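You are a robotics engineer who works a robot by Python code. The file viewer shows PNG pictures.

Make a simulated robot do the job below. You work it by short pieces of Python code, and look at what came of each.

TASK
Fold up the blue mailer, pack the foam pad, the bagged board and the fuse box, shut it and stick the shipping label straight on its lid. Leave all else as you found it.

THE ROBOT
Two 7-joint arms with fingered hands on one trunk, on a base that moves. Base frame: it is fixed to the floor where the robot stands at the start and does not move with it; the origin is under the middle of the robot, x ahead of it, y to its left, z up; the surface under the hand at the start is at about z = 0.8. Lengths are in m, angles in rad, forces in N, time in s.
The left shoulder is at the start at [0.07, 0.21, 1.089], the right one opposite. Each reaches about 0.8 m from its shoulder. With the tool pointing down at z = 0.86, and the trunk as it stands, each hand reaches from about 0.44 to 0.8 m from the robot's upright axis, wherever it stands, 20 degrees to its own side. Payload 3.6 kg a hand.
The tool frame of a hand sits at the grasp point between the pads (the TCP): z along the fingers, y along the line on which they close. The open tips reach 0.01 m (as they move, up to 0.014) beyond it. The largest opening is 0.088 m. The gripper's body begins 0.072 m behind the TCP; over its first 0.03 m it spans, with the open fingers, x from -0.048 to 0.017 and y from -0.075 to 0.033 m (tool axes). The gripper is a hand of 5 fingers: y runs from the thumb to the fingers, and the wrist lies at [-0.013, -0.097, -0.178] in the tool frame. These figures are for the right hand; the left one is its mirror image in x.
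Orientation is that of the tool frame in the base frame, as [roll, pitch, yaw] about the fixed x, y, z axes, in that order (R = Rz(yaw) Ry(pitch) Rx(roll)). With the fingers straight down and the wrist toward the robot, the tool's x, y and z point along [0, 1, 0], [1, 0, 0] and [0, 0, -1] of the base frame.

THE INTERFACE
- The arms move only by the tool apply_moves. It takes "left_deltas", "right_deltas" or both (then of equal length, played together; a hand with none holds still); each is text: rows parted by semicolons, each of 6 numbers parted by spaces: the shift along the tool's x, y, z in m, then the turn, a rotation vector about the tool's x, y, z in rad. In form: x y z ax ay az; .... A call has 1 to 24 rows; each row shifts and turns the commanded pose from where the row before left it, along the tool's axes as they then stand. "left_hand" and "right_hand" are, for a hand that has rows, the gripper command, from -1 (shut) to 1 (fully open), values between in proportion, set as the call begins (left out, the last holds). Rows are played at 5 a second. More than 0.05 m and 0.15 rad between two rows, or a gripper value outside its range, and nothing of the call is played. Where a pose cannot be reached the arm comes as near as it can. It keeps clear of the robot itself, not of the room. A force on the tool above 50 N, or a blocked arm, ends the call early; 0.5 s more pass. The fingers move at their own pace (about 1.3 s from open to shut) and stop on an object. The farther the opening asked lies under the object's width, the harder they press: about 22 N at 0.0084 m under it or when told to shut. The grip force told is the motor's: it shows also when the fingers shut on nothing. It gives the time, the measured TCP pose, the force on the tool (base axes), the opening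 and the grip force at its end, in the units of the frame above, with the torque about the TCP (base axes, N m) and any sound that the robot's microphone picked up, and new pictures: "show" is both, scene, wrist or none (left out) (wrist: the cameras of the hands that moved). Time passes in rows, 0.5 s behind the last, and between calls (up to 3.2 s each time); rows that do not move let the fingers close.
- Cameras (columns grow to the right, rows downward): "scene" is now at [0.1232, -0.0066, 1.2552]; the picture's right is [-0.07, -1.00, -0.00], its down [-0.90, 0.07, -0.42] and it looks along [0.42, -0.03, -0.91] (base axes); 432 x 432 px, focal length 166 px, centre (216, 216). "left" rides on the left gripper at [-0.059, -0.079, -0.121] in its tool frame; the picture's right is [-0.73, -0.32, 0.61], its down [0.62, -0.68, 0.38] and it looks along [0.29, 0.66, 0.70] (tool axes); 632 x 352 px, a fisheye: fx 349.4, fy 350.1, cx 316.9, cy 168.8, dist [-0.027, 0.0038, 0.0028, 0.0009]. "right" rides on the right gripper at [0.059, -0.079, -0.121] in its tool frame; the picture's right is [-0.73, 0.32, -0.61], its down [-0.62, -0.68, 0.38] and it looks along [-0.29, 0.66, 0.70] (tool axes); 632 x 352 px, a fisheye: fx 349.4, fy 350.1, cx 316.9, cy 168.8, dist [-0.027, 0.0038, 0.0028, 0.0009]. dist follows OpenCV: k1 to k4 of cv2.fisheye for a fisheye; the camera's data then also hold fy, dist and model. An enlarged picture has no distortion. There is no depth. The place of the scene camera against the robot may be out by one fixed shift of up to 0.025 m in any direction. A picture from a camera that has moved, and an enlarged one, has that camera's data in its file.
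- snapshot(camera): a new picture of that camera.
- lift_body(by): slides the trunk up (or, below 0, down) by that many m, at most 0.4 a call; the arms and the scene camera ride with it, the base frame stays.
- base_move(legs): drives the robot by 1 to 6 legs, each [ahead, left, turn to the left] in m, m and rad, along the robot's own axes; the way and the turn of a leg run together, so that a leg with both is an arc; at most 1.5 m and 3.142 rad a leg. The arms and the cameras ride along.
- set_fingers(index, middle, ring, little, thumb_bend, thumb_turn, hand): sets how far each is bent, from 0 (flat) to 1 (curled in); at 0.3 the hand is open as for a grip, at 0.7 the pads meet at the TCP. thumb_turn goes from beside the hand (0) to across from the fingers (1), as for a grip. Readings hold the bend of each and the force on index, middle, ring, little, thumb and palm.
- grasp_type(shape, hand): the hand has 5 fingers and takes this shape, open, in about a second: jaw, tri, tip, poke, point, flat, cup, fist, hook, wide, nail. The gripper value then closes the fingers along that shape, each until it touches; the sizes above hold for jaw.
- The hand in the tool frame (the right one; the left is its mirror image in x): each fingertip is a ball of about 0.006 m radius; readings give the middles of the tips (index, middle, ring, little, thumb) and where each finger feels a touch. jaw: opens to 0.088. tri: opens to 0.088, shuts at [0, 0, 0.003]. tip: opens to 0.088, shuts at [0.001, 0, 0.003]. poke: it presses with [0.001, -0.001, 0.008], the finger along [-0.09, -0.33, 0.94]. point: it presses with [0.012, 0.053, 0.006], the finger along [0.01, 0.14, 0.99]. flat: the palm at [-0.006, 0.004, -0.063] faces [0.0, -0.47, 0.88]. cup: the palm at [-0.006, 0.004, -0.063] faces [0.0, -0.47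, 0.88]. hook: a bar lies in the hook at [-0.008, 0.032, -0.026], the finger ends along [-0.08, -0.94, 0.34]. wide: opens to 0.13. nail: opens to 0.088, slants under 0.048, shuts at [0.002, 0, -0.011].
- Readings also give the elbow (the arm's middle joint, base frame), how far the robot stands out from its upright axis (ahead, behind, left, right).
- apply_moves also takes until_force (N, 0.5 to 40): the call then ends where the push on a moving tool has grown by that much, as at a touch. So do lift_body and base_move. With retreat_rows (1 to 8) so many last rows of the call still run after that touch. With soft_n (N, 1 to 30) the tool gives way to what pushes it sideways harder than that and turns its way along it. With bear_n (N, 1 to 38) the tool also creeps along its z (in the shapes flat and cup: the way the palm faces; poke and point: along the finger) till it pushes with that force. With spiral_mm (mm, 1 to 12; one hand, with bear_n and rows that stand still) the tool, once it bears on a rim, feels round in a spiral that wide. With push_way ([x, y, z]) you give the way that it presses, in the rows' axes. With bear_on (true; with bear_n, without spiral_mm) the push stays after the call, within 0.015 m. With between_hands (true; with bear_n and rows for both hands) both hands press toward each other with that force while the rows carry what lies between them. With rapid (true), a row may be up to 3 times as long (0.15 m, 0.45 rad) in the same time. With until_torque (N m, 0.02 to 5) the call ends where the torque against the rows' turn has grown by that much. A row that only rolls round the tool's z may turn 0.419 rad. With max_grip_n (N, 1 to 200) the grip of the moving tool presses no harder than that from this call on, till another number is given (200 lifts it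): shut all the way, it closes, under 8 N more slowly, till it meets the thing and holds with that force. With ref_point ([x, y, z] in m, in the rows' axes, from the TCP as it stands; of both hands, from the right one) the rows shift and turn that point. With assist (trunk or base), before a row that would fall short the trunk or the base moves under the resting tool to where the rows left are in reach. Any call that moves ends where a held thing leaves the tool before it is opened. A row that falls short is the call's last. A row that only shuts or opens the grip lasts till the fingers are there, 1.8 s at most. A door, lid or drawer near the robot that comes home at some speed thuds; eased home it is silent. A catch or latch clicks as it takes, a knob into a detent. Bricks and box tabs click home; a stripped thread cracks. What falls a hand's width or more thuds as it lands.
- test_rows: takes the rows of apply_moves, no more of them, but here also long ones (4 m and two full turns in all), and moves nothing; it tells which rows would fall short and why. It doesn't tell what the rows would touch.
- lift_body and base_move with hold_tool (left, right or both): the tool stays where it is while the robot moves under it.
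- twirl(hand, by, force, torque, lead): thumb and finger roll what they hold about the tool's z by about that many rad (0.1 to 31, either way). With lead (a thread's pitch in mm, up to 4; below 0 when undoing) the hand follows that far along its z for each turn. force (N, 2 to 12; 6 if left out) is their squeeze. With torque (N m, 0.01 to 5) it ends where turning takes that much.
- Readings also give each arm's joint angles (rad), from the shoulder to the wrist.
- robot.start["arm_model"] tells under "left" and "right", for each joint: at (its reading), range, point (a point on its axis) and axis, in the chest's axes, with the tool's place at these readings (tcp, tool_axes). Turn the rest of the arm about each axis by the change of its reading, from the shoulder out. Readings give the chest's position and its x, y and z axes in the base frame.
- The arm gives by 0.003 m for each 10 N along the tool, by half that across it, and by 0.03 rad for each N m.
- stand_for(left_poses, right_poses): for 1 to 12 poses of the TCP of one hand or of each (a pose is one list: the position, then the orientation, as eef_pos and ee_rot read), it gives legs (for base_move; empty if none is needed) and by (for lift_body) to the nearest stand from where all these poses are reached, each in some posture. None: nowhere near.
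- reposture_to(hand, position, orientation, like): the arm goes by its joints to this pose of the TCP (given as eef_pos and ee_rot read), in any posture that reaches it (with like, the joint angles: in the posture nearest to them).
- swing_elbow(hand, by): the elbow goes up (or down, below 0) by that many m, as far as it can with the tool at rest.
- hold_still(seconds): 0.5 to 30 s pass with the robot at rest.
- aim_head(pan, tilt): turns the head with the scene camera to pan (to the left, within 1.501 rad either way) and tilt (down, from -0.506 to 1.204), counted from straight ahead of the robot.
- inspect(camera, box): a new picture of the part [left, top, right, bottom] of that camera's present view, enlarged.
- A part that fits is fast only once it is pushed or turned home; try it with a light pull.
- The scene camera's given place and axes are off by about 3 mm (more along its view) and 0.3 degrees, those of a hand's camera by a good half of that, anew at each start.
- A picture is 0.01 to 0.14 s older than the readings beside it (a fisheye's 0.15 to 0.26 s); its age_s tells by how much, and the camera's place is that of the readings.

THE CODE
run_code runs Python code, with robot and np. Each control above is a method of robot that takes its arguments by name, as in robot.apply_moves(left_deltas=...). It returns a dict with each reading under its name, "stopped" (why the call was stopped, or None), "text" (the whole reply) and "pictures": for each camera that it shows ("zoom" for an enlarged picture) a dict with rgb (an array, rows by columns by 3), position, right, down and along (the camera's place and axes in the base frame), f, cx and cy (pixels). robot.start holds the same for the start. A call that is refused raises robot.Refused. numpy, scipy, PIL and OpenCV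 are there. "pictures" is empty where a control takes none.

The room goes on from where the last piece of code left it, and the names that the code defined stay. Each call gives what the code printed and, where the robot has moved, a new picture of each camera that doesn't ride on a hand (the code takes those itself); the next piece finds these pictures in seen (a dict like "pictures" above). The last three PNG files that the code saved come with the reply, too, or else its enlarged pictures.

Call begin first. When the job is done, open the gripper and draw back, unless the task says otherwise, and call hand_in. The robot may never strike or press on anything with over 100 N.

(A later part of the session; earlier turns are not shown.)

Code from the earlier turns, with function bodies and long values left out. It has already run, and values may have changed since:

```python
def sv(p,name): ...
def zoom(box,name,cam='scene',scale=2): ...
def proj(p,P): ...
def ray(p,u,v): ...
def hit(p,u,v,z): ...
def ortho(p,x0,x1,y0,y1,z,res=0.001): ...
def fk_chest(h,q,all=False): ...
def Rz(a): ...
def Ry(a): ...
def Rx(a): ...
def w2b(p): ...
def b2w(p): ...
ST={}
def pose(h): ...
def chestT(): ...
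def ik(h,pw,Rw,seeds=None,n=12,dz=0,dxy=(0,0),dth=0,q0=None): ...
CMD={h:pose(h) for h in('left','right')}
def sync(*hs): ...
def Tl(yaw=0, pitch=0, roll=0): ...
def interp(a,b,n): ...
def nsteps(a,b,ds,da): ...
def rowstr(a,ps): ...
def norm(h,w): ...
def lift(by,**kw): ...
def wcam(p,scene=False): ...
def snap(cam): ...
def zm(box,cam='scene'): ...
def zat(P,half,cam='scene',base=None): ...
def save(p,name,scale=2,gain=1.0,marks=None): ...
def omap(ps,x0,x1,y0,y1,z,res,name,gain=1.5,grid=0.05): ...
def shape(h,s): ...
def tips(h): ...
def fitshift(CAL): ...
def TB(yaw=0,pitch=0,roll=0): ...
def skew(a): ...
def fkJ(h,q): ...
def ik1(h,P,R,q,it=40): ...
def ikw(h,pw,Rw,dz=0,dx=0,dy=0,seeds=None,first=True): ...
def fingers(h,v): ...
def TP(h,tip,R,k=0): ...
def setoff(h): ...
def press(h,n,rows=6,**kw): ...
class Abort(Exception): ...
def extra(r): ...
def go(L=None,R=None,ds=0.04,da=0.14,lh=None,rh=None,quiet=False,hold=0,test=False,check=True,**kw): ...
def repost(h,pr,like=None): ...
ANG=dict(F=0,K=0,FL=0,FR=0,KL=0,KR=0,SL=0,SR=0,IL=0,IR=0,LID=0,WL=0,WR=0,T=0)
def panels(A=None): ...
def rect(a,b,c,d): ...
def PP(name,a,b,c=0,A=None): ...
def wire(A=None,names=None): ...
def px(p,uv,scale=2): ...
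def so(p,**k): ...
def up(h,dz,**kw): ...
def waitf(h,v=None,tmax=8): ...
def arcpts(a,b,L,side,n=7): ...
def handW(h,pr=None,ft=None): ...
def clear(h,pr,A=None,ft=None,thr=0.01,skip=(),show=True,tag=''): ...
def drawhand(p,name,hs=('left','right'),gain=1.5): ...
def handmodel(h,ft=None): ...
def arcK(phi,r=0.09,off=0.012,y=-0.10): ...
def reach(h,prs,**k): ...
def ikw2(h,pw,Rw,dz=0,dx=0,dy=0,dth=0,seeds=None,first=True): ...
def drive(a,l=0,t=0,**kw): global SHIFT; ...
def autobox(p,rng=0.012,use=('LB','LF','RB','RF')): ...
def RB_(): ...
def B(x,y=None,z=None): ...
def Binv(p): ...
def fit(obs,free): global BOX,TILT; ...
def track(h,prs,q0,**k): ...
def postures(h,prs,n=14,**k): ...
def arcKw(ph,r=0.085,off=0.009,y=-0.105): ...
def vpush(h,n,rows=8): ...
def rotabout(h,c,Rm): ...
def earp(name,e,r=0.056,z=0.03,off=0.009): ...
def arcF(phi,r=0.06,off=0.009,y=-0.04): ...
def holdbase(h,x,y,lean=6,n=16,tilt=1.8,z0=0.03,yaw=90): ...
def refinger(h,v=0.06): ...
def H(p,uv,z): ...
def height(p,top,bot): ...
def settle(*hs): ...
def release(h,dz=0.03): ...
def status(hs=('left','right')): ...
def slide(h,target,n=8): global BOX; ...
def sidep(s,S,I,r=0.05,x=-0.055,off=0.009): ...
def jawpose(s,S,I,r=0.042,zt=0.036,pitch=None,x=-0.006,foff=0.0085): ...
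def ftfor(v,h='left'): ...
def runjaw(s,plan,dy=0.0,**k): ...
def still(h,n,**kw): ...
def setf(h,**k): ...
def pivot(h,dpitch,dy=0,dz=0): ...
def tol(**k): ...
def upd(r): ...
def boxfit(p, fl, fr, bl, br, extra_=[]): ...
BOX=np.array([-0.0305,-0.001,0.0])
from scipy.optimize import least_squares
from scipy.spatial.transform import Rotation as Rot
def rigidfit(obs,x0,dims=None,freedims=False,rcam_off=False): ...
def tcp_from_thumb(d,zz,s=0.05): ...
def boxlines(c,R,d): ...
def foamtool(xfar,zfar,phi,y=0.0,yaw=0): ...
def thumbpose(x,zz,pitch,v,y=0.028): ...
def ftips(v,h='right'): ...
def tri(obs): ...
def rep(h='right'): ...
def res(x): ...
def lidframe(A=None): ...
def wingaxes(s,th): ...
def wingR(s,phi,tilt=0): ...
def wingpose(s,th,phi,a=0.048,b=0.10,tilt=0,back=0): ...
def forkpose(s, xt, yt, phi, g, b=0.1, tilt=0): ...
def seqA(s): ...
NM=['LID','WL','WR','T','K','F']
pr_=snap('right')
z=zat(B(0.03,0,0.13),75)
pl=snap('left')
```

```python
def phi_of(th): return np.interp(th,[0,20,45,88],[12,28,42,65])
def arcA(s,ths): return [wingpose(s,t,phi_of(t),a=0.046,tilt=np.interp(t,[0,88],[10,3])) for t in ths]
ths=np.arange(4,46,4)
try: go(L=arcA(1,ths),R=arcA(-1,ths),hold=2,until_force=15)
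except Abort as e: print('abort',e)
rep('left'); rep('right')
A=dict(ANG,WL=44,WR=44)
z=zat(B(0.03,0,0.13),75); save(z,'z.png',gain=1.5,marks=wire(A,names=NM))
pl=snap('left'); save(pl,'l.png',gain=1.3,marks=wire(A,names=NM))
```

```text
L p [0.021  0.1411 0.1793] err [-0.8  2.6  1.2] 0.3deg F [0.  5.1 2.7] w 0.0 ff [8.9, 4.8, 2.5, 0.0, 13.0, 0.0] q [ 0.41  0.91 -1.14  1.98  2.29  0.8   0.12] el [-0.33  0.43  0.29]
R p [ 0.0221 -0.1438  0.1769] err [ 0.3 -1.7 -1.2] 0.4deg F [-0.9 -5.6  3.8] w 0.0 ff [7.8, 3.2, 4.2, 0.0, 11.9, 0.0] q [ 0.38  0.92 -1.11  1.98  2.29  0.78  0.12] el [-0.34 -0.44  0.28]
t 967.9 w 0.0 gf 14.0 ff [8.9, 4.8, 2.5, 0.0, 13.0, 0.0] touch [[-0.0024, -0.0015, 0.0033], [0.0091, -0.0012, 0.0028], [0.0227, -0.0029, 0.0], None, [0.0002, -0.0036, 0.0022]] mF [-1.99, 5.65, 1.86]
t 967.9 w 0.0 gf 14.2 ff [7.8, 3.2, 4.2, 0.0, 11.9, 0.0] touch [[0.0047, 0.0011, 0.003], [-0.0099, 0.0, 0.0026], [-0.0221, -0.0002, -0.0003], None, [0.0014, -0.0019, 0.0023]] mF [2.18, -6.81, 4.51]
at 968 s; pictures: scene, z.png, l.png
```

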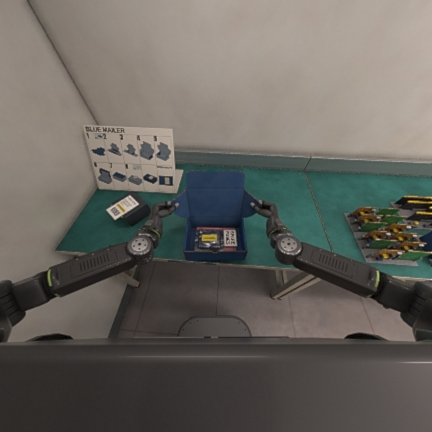

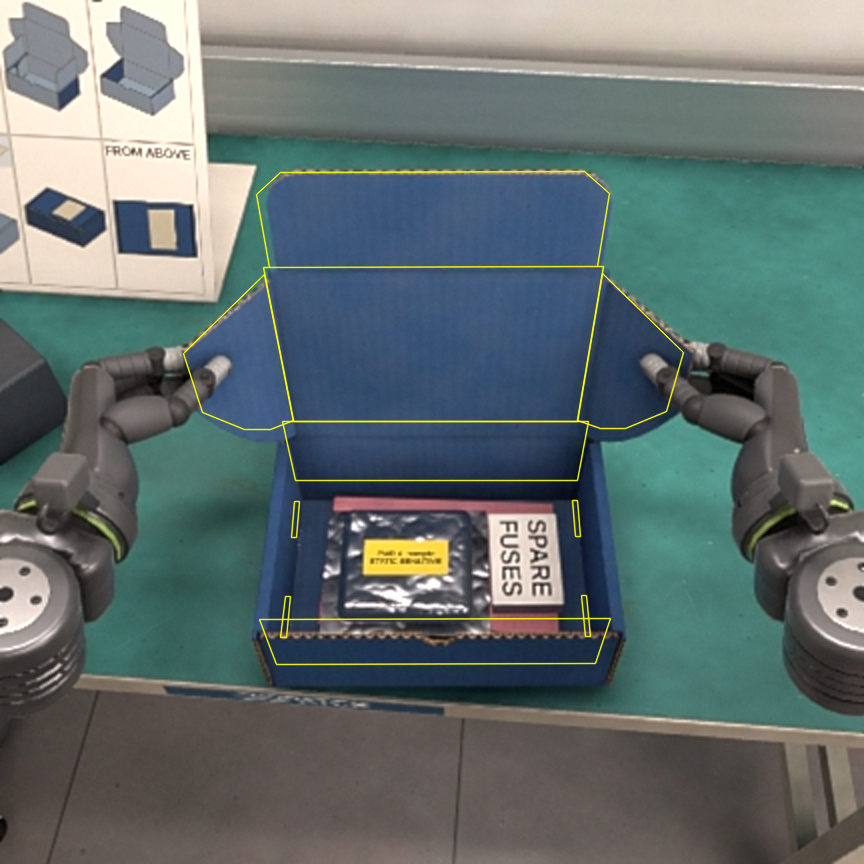

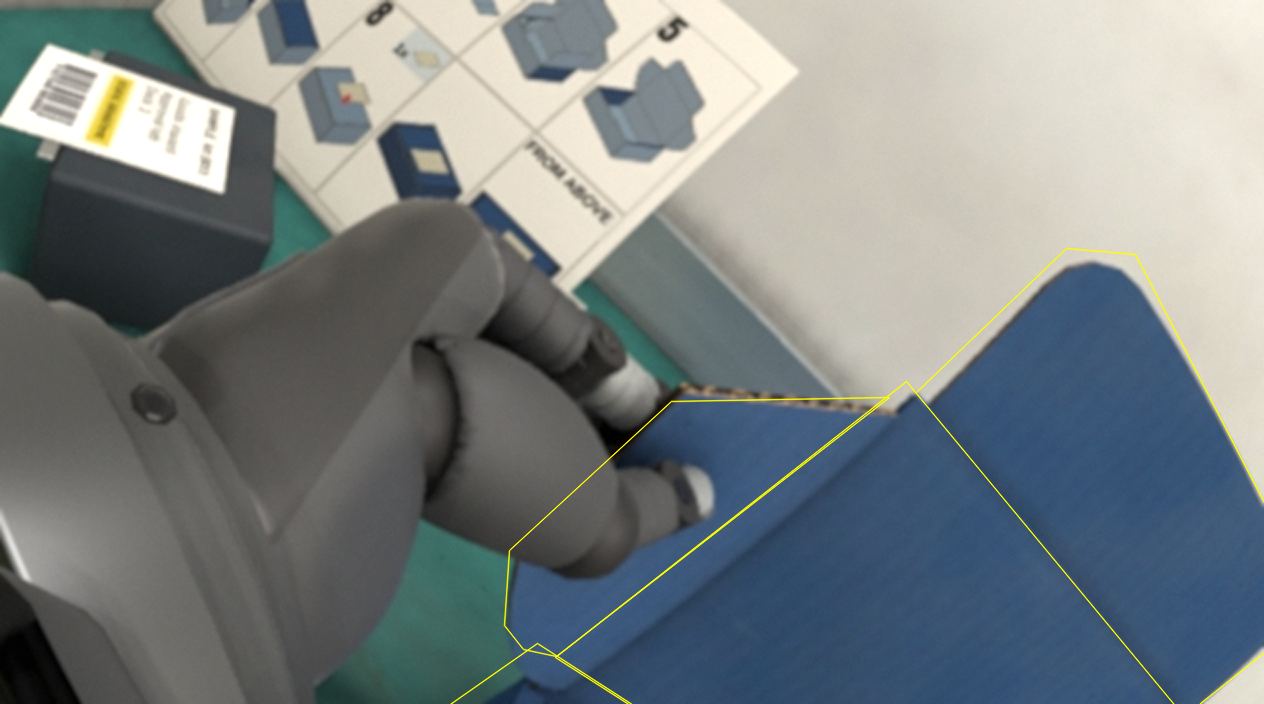

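```python
def fit2(obs,free,apply=True):
    B0=BOX.copy()
    def setx(x):
        A=dict(ANG)
        for k,v in zip(free,x):
            if k in 'xy': BOX['xy'.index(k)]=v
            elif k=='yaw': BOX[2]=v
            else: A[k]=v
        return A
    def res(x):
        A=setx(x)
        return np.concatenate([np.ravel(proj(p,np.array(PP(n,a,b,0,A))))*2+0.5-np.array(uv) for p,n,a,b,uv in obs])
    x0=[BOX['xy'.index(k)] if k in 'xy' else BOX[2] if k=='yaw' else ANG[k]+1.0 for k in free]
    o=least_squares(res,x0,x_scale=[0.01 if k in 'xy' else 0.05 if k=='yaw' else 10 for k in free]); A=setx(o.x)
    print({k:round(float(v),4) for k,v in zip(free,o.x)},'res',o.fun.round(0))
    if apply: ANG.update(A)
    else: BOX[:]=B0
    return A
obs=[(z,'F',0.075,0.113,(257,634)),(z,'F',0.075,-0.113,(618,634)),(z,'K',0,0.105,(303,498)),(z,'LID',0.151,0.105,(268,270)),(z,'LID',0.151,-0.105,(603,270)),
(z,'WL',0.066,0.122,(184,349)),(z,'WR',0.066,0.122,(689,347)),(z,'T',0.07,0,(435,171)),(z,'LID',0,0.105,(293,437)),(z,'LID',0,-0.105,(581,437)),
(pl,'WL',0.066,0.122,(683,389)),(pl,'WL',0,0.145,(896,411))]
fit2(obs,['x','y','yaw','LID','WL','WR'])
save(z,'z.png',gain=1.5,marks=wire(names=NM))
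```

```text
{'x': -0.0436, 'y': -0.0044, 'yaw': -0.0007, 'LID': -4.8664, 'WL': 40.4774, 'WR': 41.1147} res [ 4.  4. -2.  3.  4. -4. -1. -2.  4. -2. -1.  1.  3.  3.  2. -4.  2. -1.  1. -2. -3.  2. -3. -4.]
at 968 s; pictures: z.png
```

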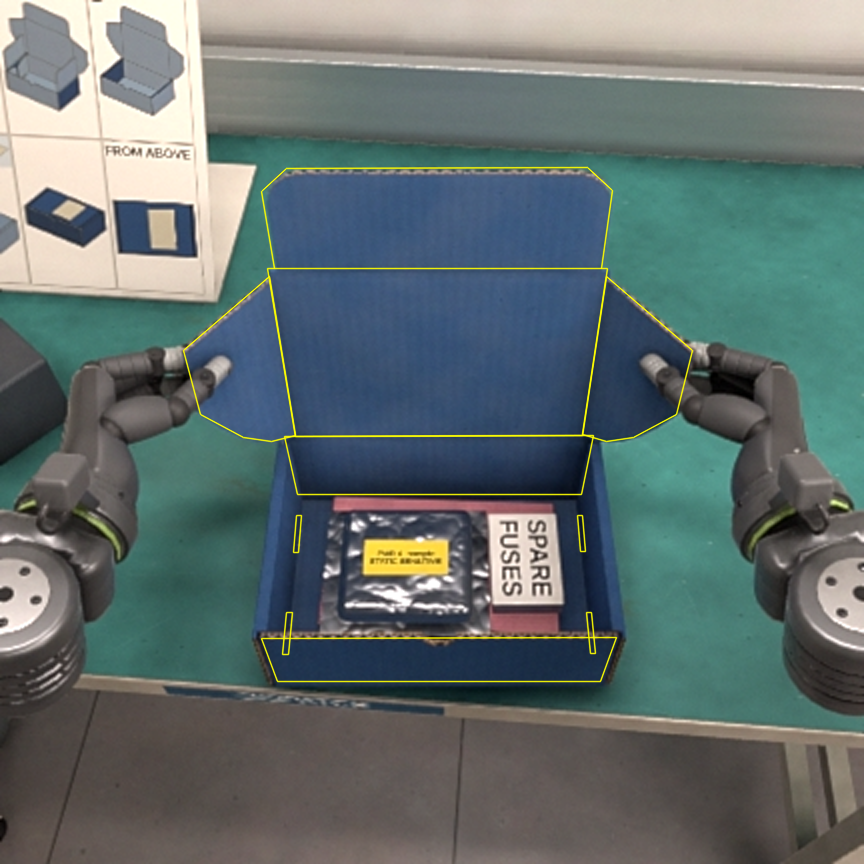

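```python
def shiftboth(v,**kw):
    v=np.array(v); go(L=[(CMD['left'][0]+v,CMD['left'][1])],R=[(CMD['right'][0]+v,CMD['right'][1])],**kw)
try:
    shiftboth([0,0,0.002],hold=2); print(ST['left_mean force'],ST['right_mean force'])
    shiftboth([0.03,0.002,0],ds=0.004,hold=3,until_force=10); print(ST['left_mean force'],ST['right_mean force'])
except Abort as e: print('abort',e)
BOX[0]+=0.03; BOX[1]+=0.002
z=zat(B(0.03,0,0.13),75); save(z,'z.png',gain=1.5,marks=wire(names=NM))
pl=snap('left'); save(pl,'l.png',gain=1.3,marks=wire(names=NM))
```

```text
L p [0.0213 0.1394 0.1794] err [-0.5  0.9 -0.7] 0.4deg F [ 0.1  2.7 -0.3] w 0.0 ff [7.8, 4.9, 2.4, 0.1, 12.3, 0.0] q [ 0.41  0.91 -1.14  1.98  2.3   0.8   0.12] el [-0.33  0.44  0.29]
R p [ 0.0214 -0.1444  0.1785] err [-0.4 -2.2 -1.6] 0.3deg F [-0.7 -5.1  0.8] w 0.0 ff [7.7, 2.6, 3.6, 0.1, 11.2, 0.0] q [ 0.38  0.92 -1.11  1.98  2.29  0.78  0.12] el [-0.34 -0.44  0.28]
[-1.67, 4.25, 0.41] [1.61, -4.91, 1.31]
L p [0.0525 0.1414 0.1793] err [ 0.7  0.8 -0.8] 0.2deg F [-0.2  4.  -0.9] w 0.0 ff [10.1, 4.2, 1.1, 0.1, 13.3, 0.0] q [ 0.46  0.87 -1.13  1.9   2.34  0.75  0.11] el [-0.32  0.43  0.28]
R p [ 0.0504 -0.1406  0.1795] err [-1.4 -0.5 -0.6] 0.3deg F [ 0.3 -3.4 -1.5] w 0.0 ff [7.3, 2.4, 3.6, 0.0, 11.1, 0.0] q [ 0.44  0.86 -1.1   1.9   2.34  0.74  0.09] el [-0.32 -0.42  0.28]
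[-1.32, 3.65, 0.09] [1.02, -3.62, -0.84]
at 971 s; pictures: scene, z.png, l.png
```

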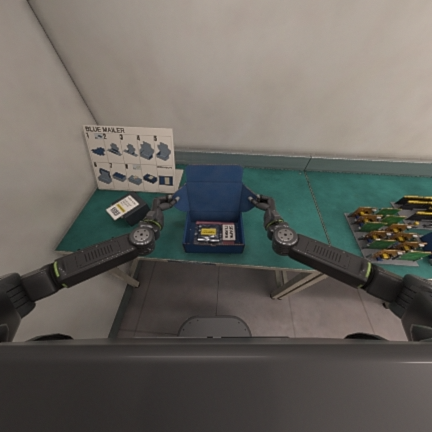

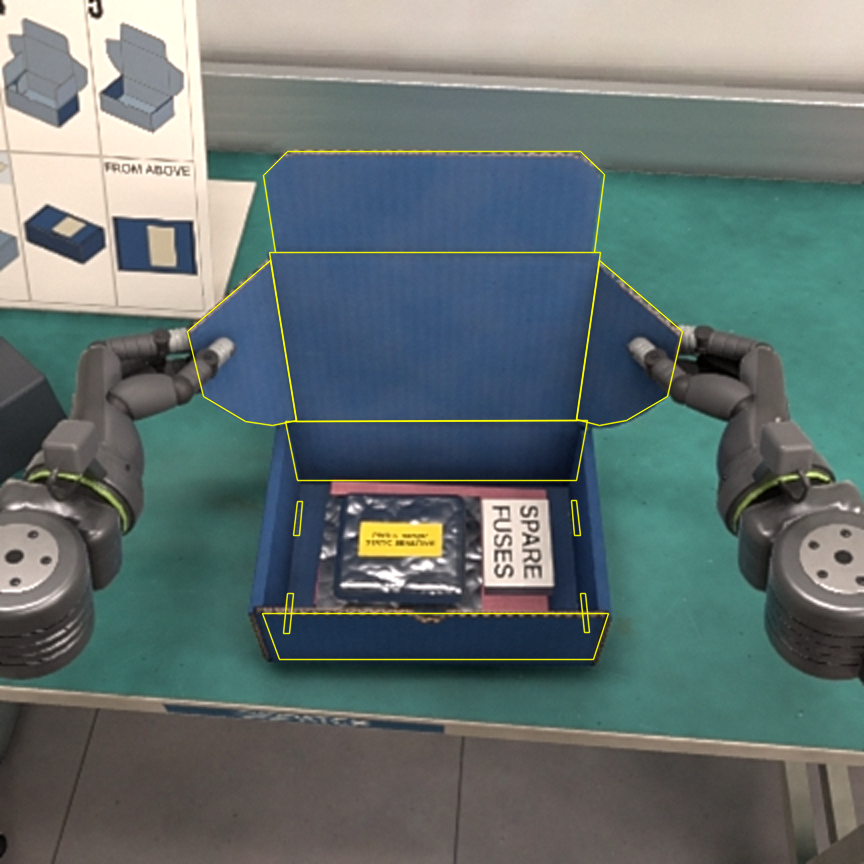

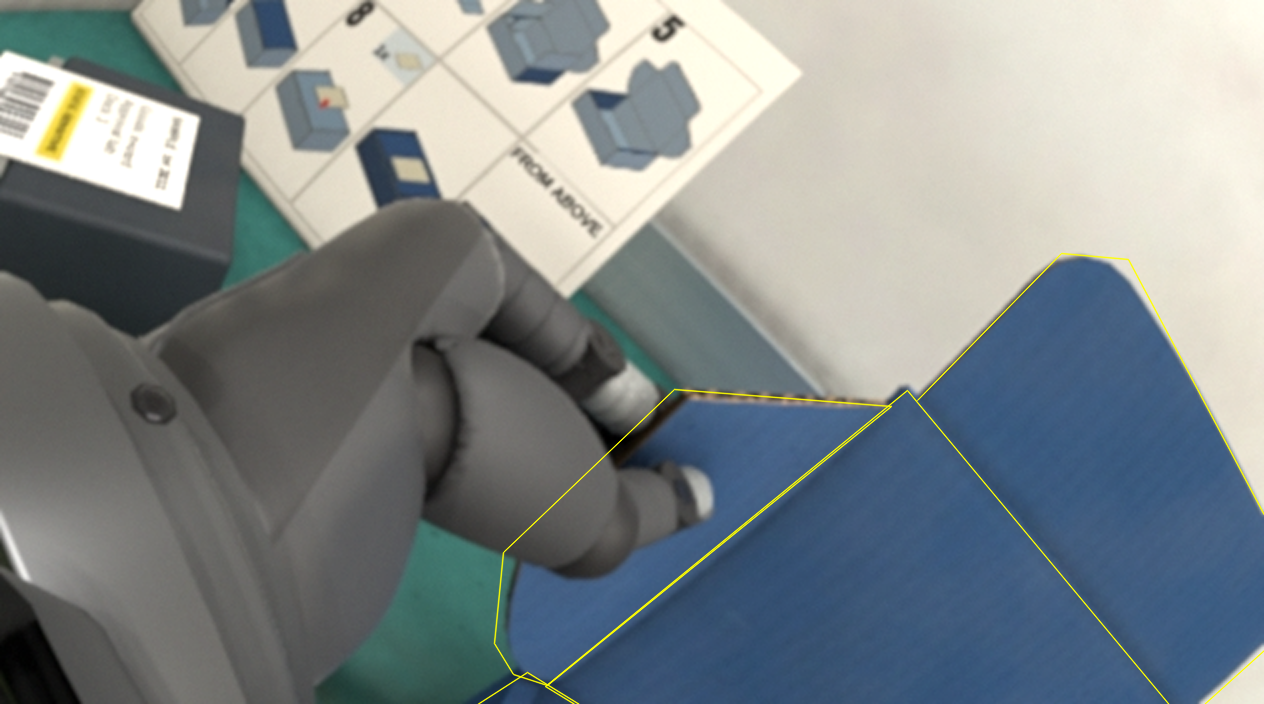

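```python
BOX[1]=-0.001
def swing(h,dth,dphi,n):
    s=1 if h=='left' else -1
    o,u,v,nin=lidframe(); C=o+s*0.105*v
    p,R=CMD[h]; P=p+0.003*R[:,2]; out=[]
    for f in np.linspace(0,1,n+1)[1:]:
        Q=Rot.from_rotvec(u*s*np.radians(dth*f)).as_matrix(); Q2=Rot.from_rotvec(u*s*np.radians(dphi*f)).as_matrix()
        R2=Q2@R; out.append((C+Q@(P-C)-0.003*R2[:,2],R2))
    return out
Lp,Rp=swing('left',46,24,12),swing('right',46,24,12)
print(Lp[-1][0],Rp[-1][0]); 
nL,PL,rL=handW('left',Lp[-1]); nR,PR,rR=handW('right',Rp[-1])
D=np.linalg.norm(PL[:,None]-PR[None],axis=2)-np.array(rL)[:,None]-np.array(rR)[None]; print('hand gap',D.min().round(3))
try: go(L=Lp,R=Rp,hold=2,until_force=15)
except Abort as e: print('abort',e)
print(ST['left_mean force'],ST['right_mean force']); rep('left'); rep('right')
A=dict(ANG,WL=88,WR=88)
z=zat(B(0.03,0,0.13),75); save(z,'z.png',gain=1.5,marks=wire(A,names=NM))
pl=snap('left'); save(pl,'l.png',gain=1.3,marks=wire(A,names=NM))
```

```text
[0.035  0.1091 0.1824] [ 0.0367 -0.1096  0.1822]
hand gap 0.095
L p [0.0348 0.1112 0.1823] err [-0.2  2.1 -0.1] 0.8deg F [-0.   6.8 -1. ] w 0.0 ff [12.3, 6.0, 0.8, 0.0, 13.7, 0.1] q [ 0.32  0.52 -1.03  1.92  2.27  1.3  -0.22] el [-0.32  0.34  0.21]
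R p [ 0.0363 -0.1124  0.1815] err [-0.4 -2.8 -0.7] 0.5deg F [ 0.5 -6.  -1.8] w 0.0 ff [11.8, 4.1, 1.1, 0.0, 11.8, 0.1] q [ 0.31  0.52 -1.02  1.92  2.27  1.28 -0.21] el [-0.33 -0.34  0.21]
[-1.78, 6.01, -0.3] [1.67, -5.56, -0.3]
t 974.3 w 0.0 gf 13.9 ff [12.3, 6.0, 0.8, 0.0, 13.7, 0.1] touch [[-0.0064, 0.0003, 0.0057], [0.0078, 0.0001, 0.0066], [0.023, -0.0026, 0.0016], None, [0.0001, -0.0058, 0.0]] mF [-1.78, 6.01, -0.3]
t 974.3 w 0.0 gf 13.5 ff [11.8, 4.1, 1.1, 0.0, 11.8, 0.1] touch [[0.0047, 0.0015, 0.0057], [-0.0082, 0.0018, 0.0052], [-0.0229, -0.0013, 0.0009], None, [-0.0002, -0.0034, 0.0011]] mF [1.67, -5.56, -0.3]
at 974 s; pictures: scene, z.png, l.png
```

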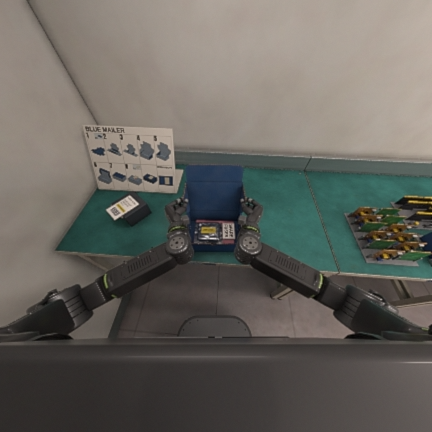

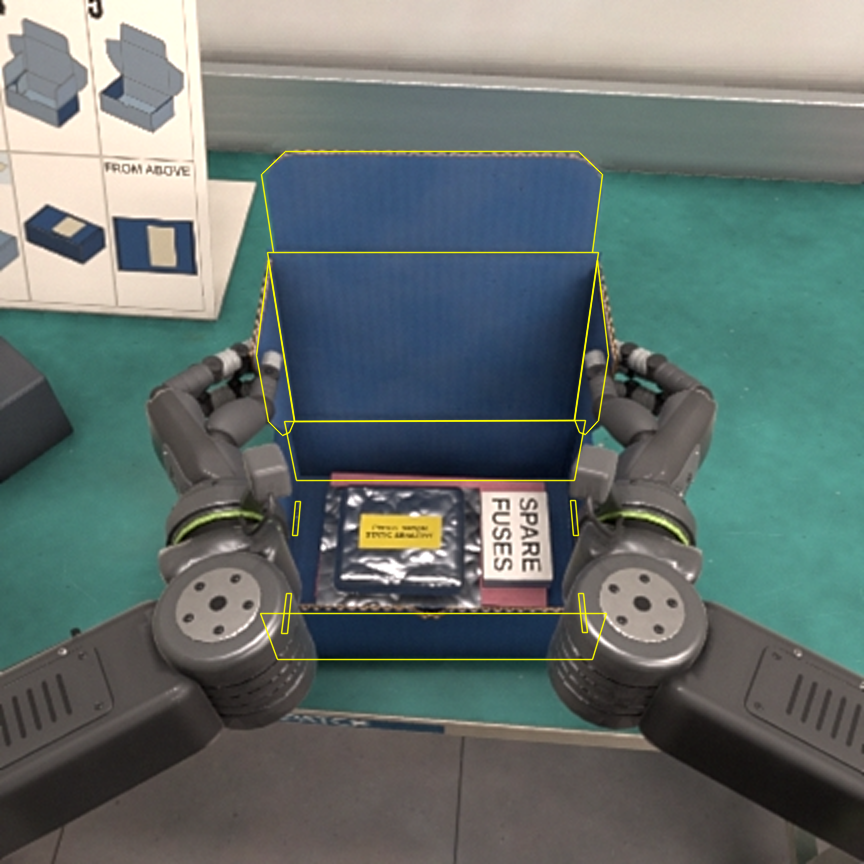

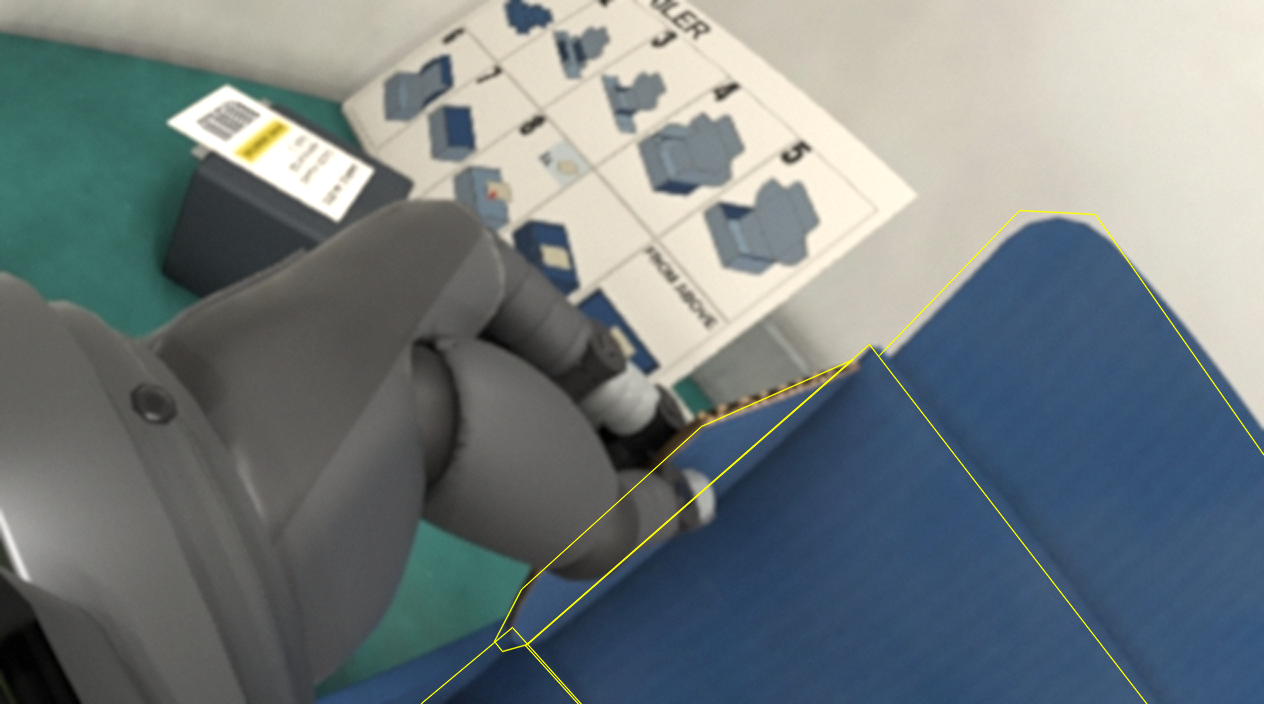

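```python
try:
    go(L=swing('left',10,5,3),R=swing('right',10,5,3),hold=2,until_force=10); print(ST['left_mean force'],ST['right_mean force'])
    go(L=swing('left',-38,-20,9),R=swing('right',-38,-20,9),hold=2); print(ST['left_mean force'],ST['right_mean force'])
    go(L=[CMD['left']],R=[CMD['right']],lh=0,rh=0,hold=5)
    bk=lambda h,d:(CMD[h][0]-d*CMD[h][1][:,2],CMD[h][1])
    go(L=[bk('left',0.06)],R=[bk('right',0.06)],ds=0.012,hold=2)
except Abort as e: print('abort',e)
A=dict(ANG,WL=58,WR=58)
z=zat(B(0.03,0,0.13),75); save(z,'z.png',gain=1.5,marks=wire(A,names=NM))
pl=snap('left'); save(pl,'l.png',gain=1.3); pr_=snap('right'); save(pr_,'r.png',gain=1.5)
```

```text
L p [0.0347 0.1042 0.1833] err [-0.1  3.   0.9] 0.5deg F [ 0.2  7.3 -0.5] w 0.0 ff [16.2, 6.1, 0.9, 0.0, 15.4, 0.0] q [ 0.26  0.4  -0.95  1.88  2.19  1.34 -0.29] el [-0.33  0.31  0.19]
R p [ 0.037  -0.105   0.1814] err [ 0.1 -3.  -0.7] 0.6deg F [ 0.7 -7.8 -0.4] w 0.0 ff [12.9, 5.8, 1.7, 0.0, 12.7, 0.0] q [ 0.24  0.39 -0.92  1.87  2.18  1.31 -0.3 ] el [-0.34 -0.31  0.19]
[-2.43, 7.49, -0.72] [2.78, -7.08, -0.41]
L p [0.0416 0.1293 0.1821] err [-0.7 -0.7  0.7] 0.4deg F [-0.6  1.5 -1.3] w 0.0 ff [8.8, 4.1, 0.9, 0.1, 12.7, 0.0] q [ 0.23  0.68 -0.86  1.95  2.36  0.87 -0.2 ] el [-0.35  0.38  0.23]
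R p [ 0.0423 -0.1294  0.1805] err [-0.7  0.3 -0.8] 0.2deg F [-0.5 -0.8 -0.3] w 0.0 ff [7.8, 2.5, 1.3, 0.1, 10.9, 0.0] q [ 0.2   0.66 -0.83  1.94  2.35  0.83 -0.2 ] el [-0.36 -0.38  0.23]
[-0.2, 0.59, -0.72] [0.23, -0.71, -0.44]
L p [0.0424 0.1283 0.1828] err [ 0.1 -1.6  1.4] 0.4deg F [-0.2  0.4  0.9] w 0.0436 ff [0.1, 0.1, 0.0, 0.0, 0.1, 0.0] q [ 0.23  0.67 -0.86  1.95  2.36  0.87 -0.2 ] el [-0.35  0.38  0.23]
R p [ 0.0423 -0.1292  0.1806] err [-0.8  0.5 -0.7] 0.3deg F [-0.  -0.3 -0.7] w 0.0436 ff [0.0, 0.0, 0.0, 0.0, 0.0, 0.0] q [ 0.2   0.66 -0.83  1.94  2.35  0.83 -0.2 ] el [-0.36 -0.38  0.23]
L p [-0.0031  0.1682  0.1927] err [0.1 0.3 1.6] 0.4deg F [ 0.   0.1 -0.9] w 0.0436 ff [0.0, 0.1, 0.1, 0.0, 0.0, 0.1] q [ 0.08  0.85 -0.81  2.12  2.32  0.88 -0.11] el [-0.39  0.43  0.26]
R p [-0.0021 -0.1645  0.1913] err [0.4 3.1 0.3] 0.3deg F [-1.5  0.  -0.5] w 0.0436 ff [0.1, 0.0, 0.1, 0.0, 0.0, 0.0] q [ 0.06  0.83 -0.78  2.11  2.31  0.86 -0.13] el [-0.39 -0.42  0.25]
at 984 s; pictures: scene, z.png, l.png, r.png
```

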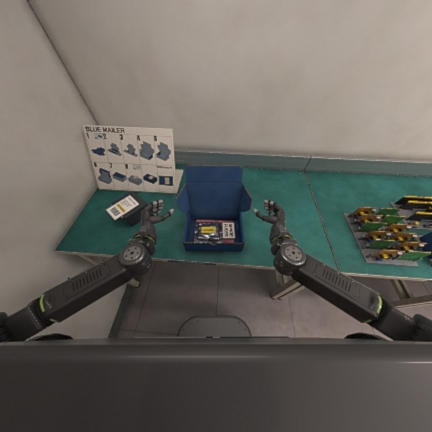

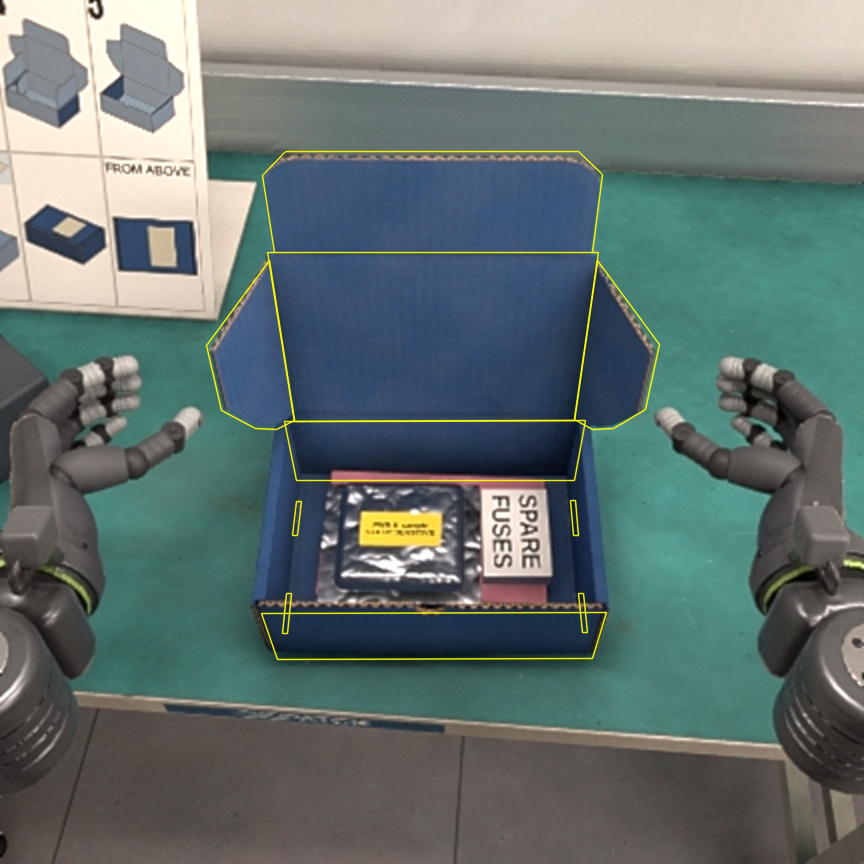

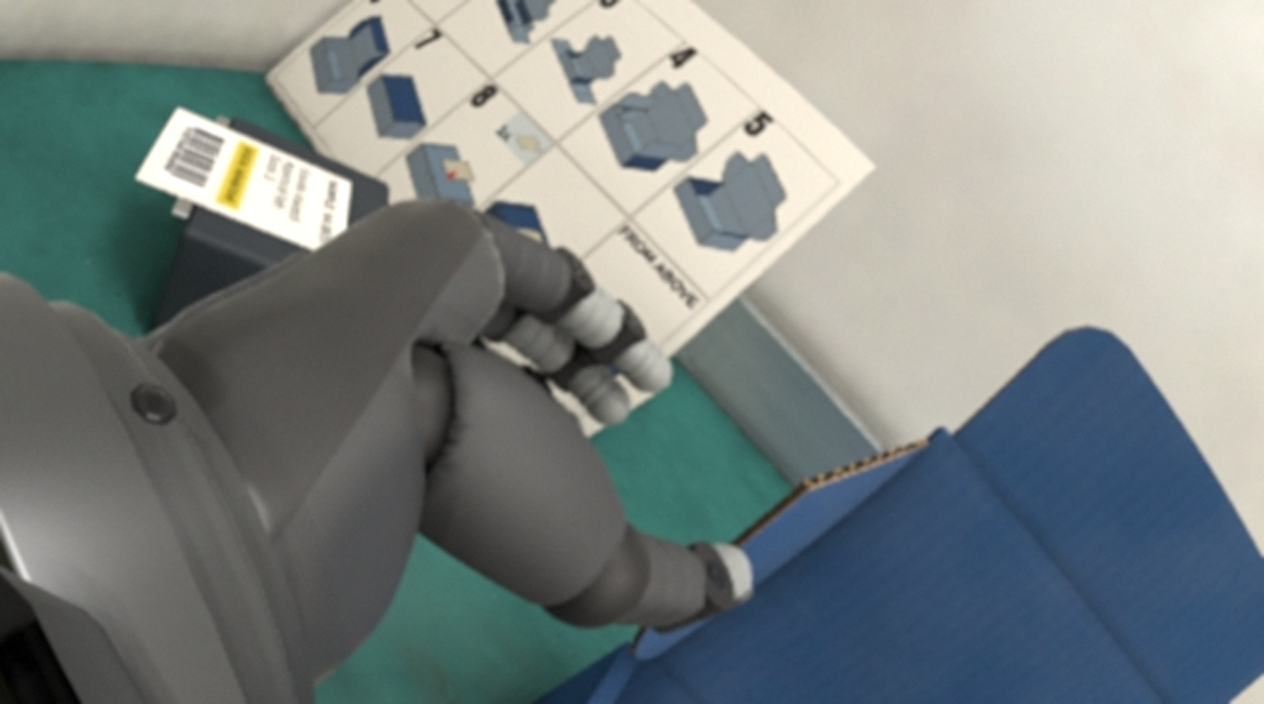

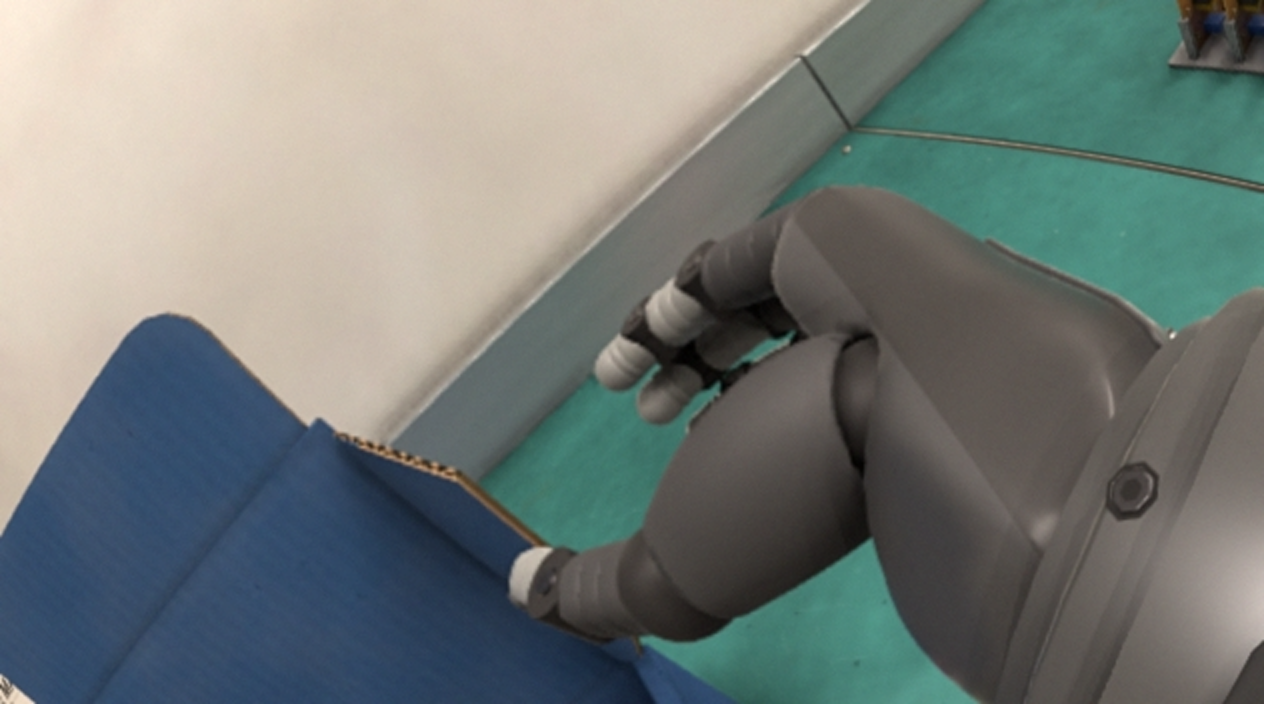

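```python
obs=[(z,'F',0.075,0.113,(258,602)),(z,'F',0.075,-0.113,(601,607)),(z,'K',0,0.105,(299,472)),(z,'K',0,-0.105,(570,476)),(z,'LID',0.151,0.105,(268,255)),(z,'LID',0.151,-0.105,(598,258)),
(z,'WL',0.066,0.122,(214,349)),(z,'WR',0.066,0.122,(648,353)),(z,'T',0.07,0,(433,157)),
(pl,'WL',0.066,0.122,(806,486)),(pl,'WL',0,0.145,(926,440)),(pr_,'WR',0.066,0.122,(459,476)),(pr_,'WR',0,0.145,(334,434))]
fit2(obs,['x','y','yaw','LID','WL','WR'])
save(z,'z.png',gain=1.5,marks=wire(names=NM))
g=0.0565+0.043*0.0
def seqB(s,yt_end=-0.012): return [forkpose(s,0.04,0.09,5,g,tilt=5),forkpose(s,0.04,0.05,-8,g,tilt=3),forkpose(s,0.04,0.009,-12,g,tilt=3),forkpose(s,0.04,yt_end,-10,g,tilt=3)]
for s,h in ((1,'left'),(-1,'right')):
    for pr,th in zip(seqB(s),(ANG['WL'],ANG['WL'],90,120)):
        A=dict(ANG,WL=th,WR=th); print(pr[0].round(3),end=''); clear(h,pr,A=A,thr=0.02)
go(L=seqB(1),R=seqB(-1),test=True,ds=0.05,da=0.15)
```

```text
{'x': -0.0086, 'y': 0.0013, 'yaw': -0.0137, 'LID': -2.1964, 'WL': 63.6803, 'WR': 62.2447} res [-1.  2. -1.  0.  6.  2. -8.  0. -3. -3. -1. -3. -2.  0.  2. -1. -3. -2. -0.  1. -0. -1.  3.  3.  7. -3.]
[0.072 0.201 0.177] l 
[0.072 0.154 0.177] l WL/thumbtip:17
[0.071 0.111 0.177] l WL/thumbtip:0 LID/middletip:7 WL/middletip:7 LID/indextip:7 WL/ringtip:7 LID/ringtip:7 WL/indextip:8 WL/thumb:11 WL/littletip:15 LID/littletip:15 WL/index:16 LID/index:16 WL/ring:18 LID/ring:18 WL/middle:18 LID/middle:18
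[0.071 0.091 0.177] l WL/thumbtip:0 LID/middletip:7 LID/ringtip:8 LID/indextip:8 WL/thumb:11 LID/littletip:12 WL/littletip:14 WL/ringtip:16 LID/index:16 WL/little:16 LID/little:16 LID/ring:16 WL/ring:18 LID/middle:18 WL/middletip:18 WL/index:20
[ 0.067 -0.2    0.177] r 
[ 0.068 -0.154  0.177] r WR/thumbtip:17
[ 0.068 -0.111  0.177] r WR/thumbtip:-1 LID/middletip:7 WR/middletip:7 LID/indextip:7 WR/indextip:7 LID/ringtip:8 WR/ringtip:8 WR/thumb:10 WR/littletip:15 LID/littletip:15 WR/index:16 LID/index:16 LID/middle:18 WR/middle:18 LID/ring:19 WR/ring:19
[ 0.068 -0.091  0.177] r WR/thumbtip:0 LID/middletip:7 LID/indextip:7 LID/ringtip:8 WR/thumb:11 LID/littletip:12 WR/littletip:13 LID/index:15 WR/ringtip:16 WR/little:16 LID/little:16 LID/ring:17 LID/middle:18 WR/middletip:18 WR/ring:18 WR/index:19
TEST every row is in reach
at 984 s; pictures: scene, z.png
```

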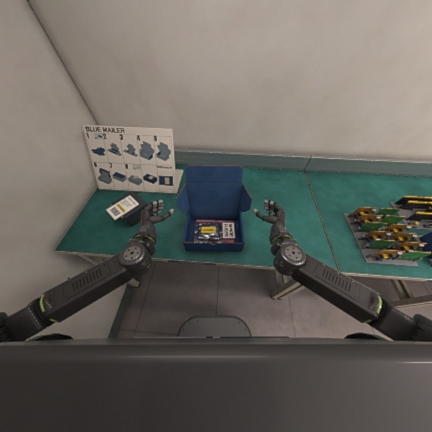

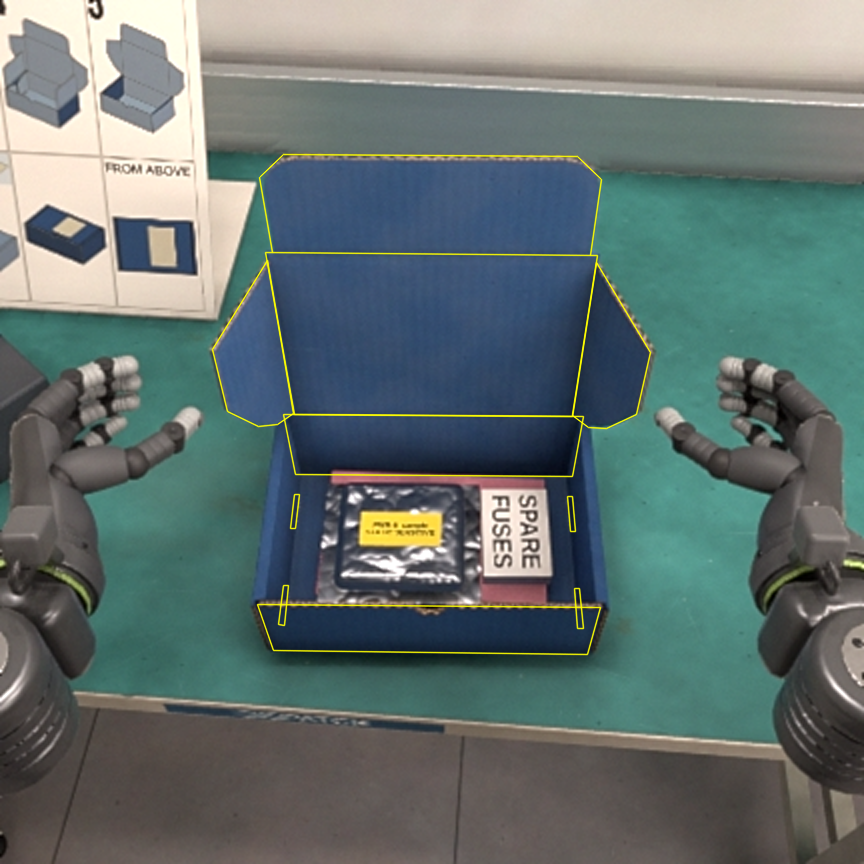

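```python
def fk_(s,yt,phi=-10,xt=0.044): return forkpose(s,xt,yt,phi,g,tilt=3)
try:
    go(L=[forkpose(1,0.044,0.085,10,g,tilt=5),fk_(1,0.05,-8)],R=[forkpose(-1,0.044,0.085,10,g,tilt=5),fk_(-1,0.05,-8)],ds=0.02,da=0.1,hold=1)
    go(L=[fk_(1,0.009,-12),fk_(1,-0.012)],R=[fk_(-1,0.009,-12),fk_(-1,-0.012)],ds=0.004,hold=2,until_force=12)
except Abort as e: print('abort',e)
print(ST['left_mean force'],ST['right_mean force']); rep('left'); rep('right')
A=dict(ANG,WL=116,WR=116)
z=zat(B(0.03,0,0.13),75); save(z,'z.png',gain=1.5,marks=wire(A,names=NM))
pl=snap('left'); save(pl,'l.png',gain=1.3,marks=wire(A,names=NM))
```

```text
L p [0.0693 0.1555 0.179 ] err [1.4 1.2 1.7] 0.2deg F [ 0.3 -0.5  0.1] w 0.0436 ff [0.0, 0.0, 0.0, 0.0, 0.0, 0.0] q [ 0.44  0.55 -0.41  1.17  2.2  -0.97 -0.04] el [-0.29  0.36  0.24]
R p [ 0.0632 -0.1534  0.1761] err [-0.4  0.3 -1.2] 0.5deg F [-0.1 -0.7  0.8] w 0.0437 ff [0.1, 0.1, 0.1, 0.0, 0.0, 0.0] q [ 0.41  0.56 -0.42  1.21  2.21 -0.92 -0.03] el [-0.3  -0.36  0.24]
L p [0.0671 0.0902 0.1769] err [ 0.1 -1.1 -0.4] 0.5deg F [0.8 2.3 0.3] w 0.0438 ff [0.0, 0.1, 0.1, 0.1, 1.8, 0.1] q [ 0.46  0.47 -0.5   1.21  2.15 -0.87 -0.01] el [-0.28  0.34  0.23]
R p [ 0.0652 -0.0908  0.1748] err [ 0.7 -0.1 -2.5] 0.3deg F [-1.  -3.  -0.5] w 0.0438 ff [0.0, 0.0, 0.0, 0.0, 2.2, 0.0] q [ 0.43  0.47 -0.48  1.24  2.14 -0.84  0.  ] el [-0.29 -0.34  0.23]
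[-0.35, 2.27, 0.99] [0.5, -2.0, 0.24]
t 991.4 w 0.0438 gf 0.1 ff [0.0, 0.1, 0.1, 0.1, 1.8, 0.1] touch [None, None, None, None, [-0.0013, -0.0243, 0.007]] mF [-0.35, 2.27, 0.99]
t 991.4 w 0.0438 gf 0.1 ff [0.0, 0.0, 0.0, 0.0, 2.2, 0.0] touch [None, None, None, None, [-0.0005, -0.0259, 0.0073]] mF [0.5, -2.0, 0.24]
at 991 s; pictures: scene, z.png, l.png
```

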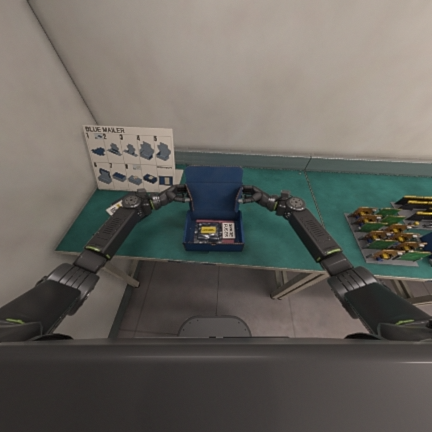

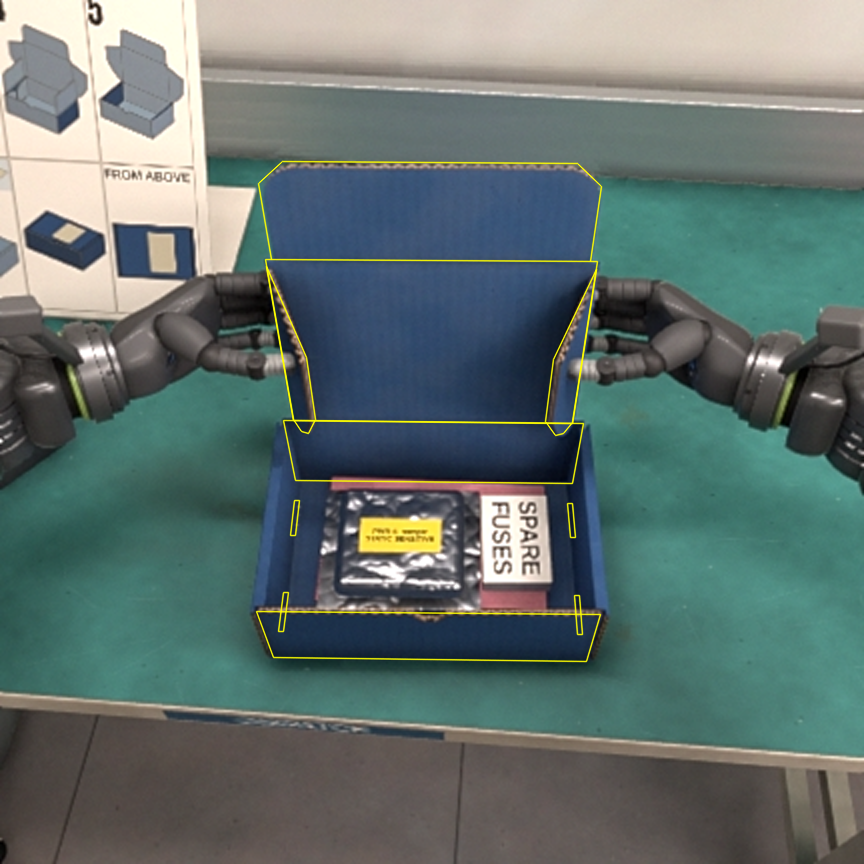

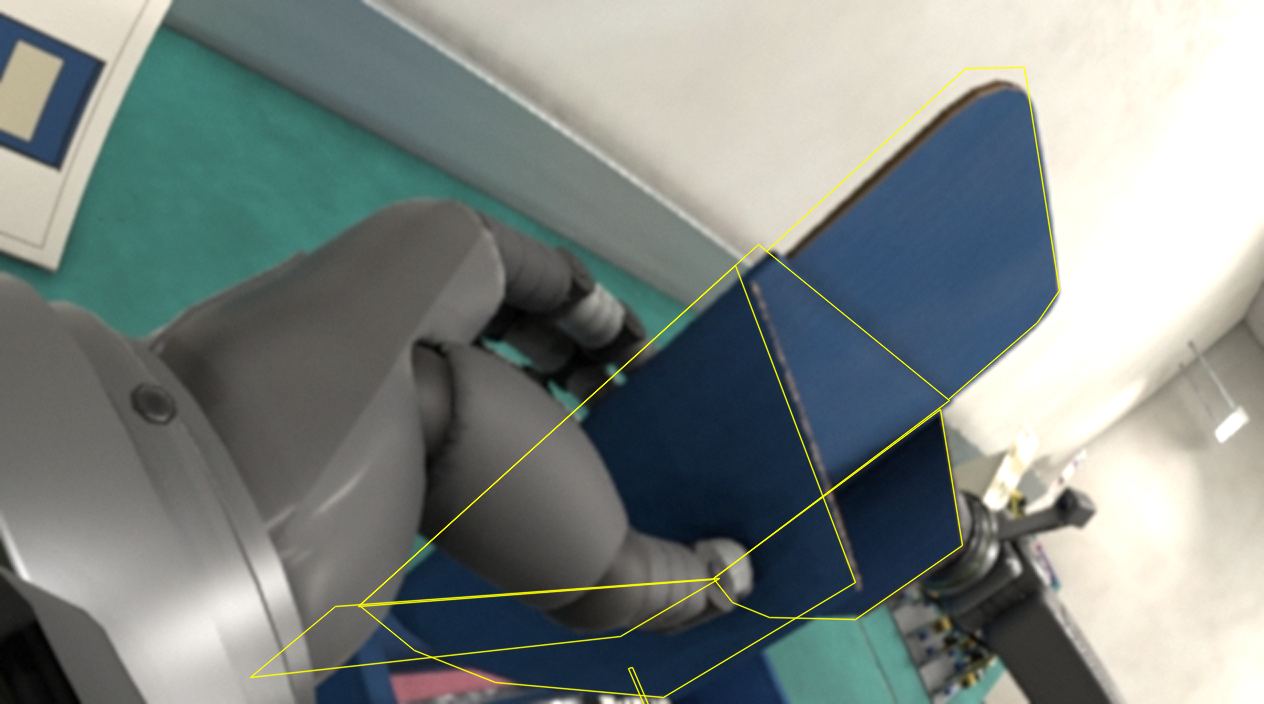

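```python
try:
    go(L=[fk_(1,-0.0245,-8)],R=[fk_(-1,-0.0245,-8)],ds=0.003,hold=3,until_force=10); print(ST['left_mean force'],ST['right_mean force'])
    z1=zat(B(0.03,0,0.13),75); save(z1,'z1.png',gain=1.5,marks=wire(dict(ANG,WL=126,WR=126),names=NM))
    go(L=[fk_(1,0.012,-10),fk_(1,0.04,-5)],R=[fk_(-1,0.012,-10),fk_(-1,0.04,-5)],ds=0.005,hold=2)
except Abort as e: print('abort',e)
A=dict(ANG,WL=92,WR=92)
z=zat(B(0.05,0,0.14),50); save(z,'z.png',gain=1.5,marks=wire(A,names=NM))
pl=snap('left'); save(pl,'l.png',gain=1.3,marks=wire(A,names=NM))
```

```text
L p [0.0662 0.0807 0.1781] err [-0.7  0.8  0.8] 0.3deg F [-0.7  1.6 -0.8] w 0.0441 ff [0.1, 0.0, 0.1, 0.1, 1.6, 0.1] q [ 0.44  0.47 -0.51  1.27  2.13 -0.8   0.03] el [-0.28  0.34  0.23]
R p [ 0.0644 -0.0784  0.1772] err [-0.3  0.8 -0.1] 0.5deg F [-0.1 -1.7  0.5] w 0.0447 ff [0.0, 0.0, 0.0, 0.0, 1.9, 0.0] q [ 0.42  0.49 -0.53  1.3   2.14 -0.75  0.03] el [-0.29 -0.34  0.23]
[-0.93, 2.12, -0.59] [0.74, -2.35, -0.16]
L p [0.0682 0.1458 0.1779] err [ 0.4 -0.   0.6] 0.3deg F [ 0.4 -0.  -0.9] w 0.044 ff [0.0, 0.0, 0.0, 0.0, 0.0, 0.0] q [ 0.41  0.56 -0.44  1.24  2.21 -0.86 -0.02] el [-0.3   0.36  0.24]
R p [ 0.0644 -0.1449  0.1769] err [ 0.6  0.3 -0.4] 0.5deg F [ 0.5 -0.7  0.3] w 0.0439 ff [0.2, 0.0, 0.0, 0.0, 0.1, 0.1] q [ 0.37  0.57 -0.42  1.29  2.19 -0.82 -0.  ] el [-0.31 -0.36  0.23]
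at 997 s; pictures: scene, z1.png, z.png, l.png
```

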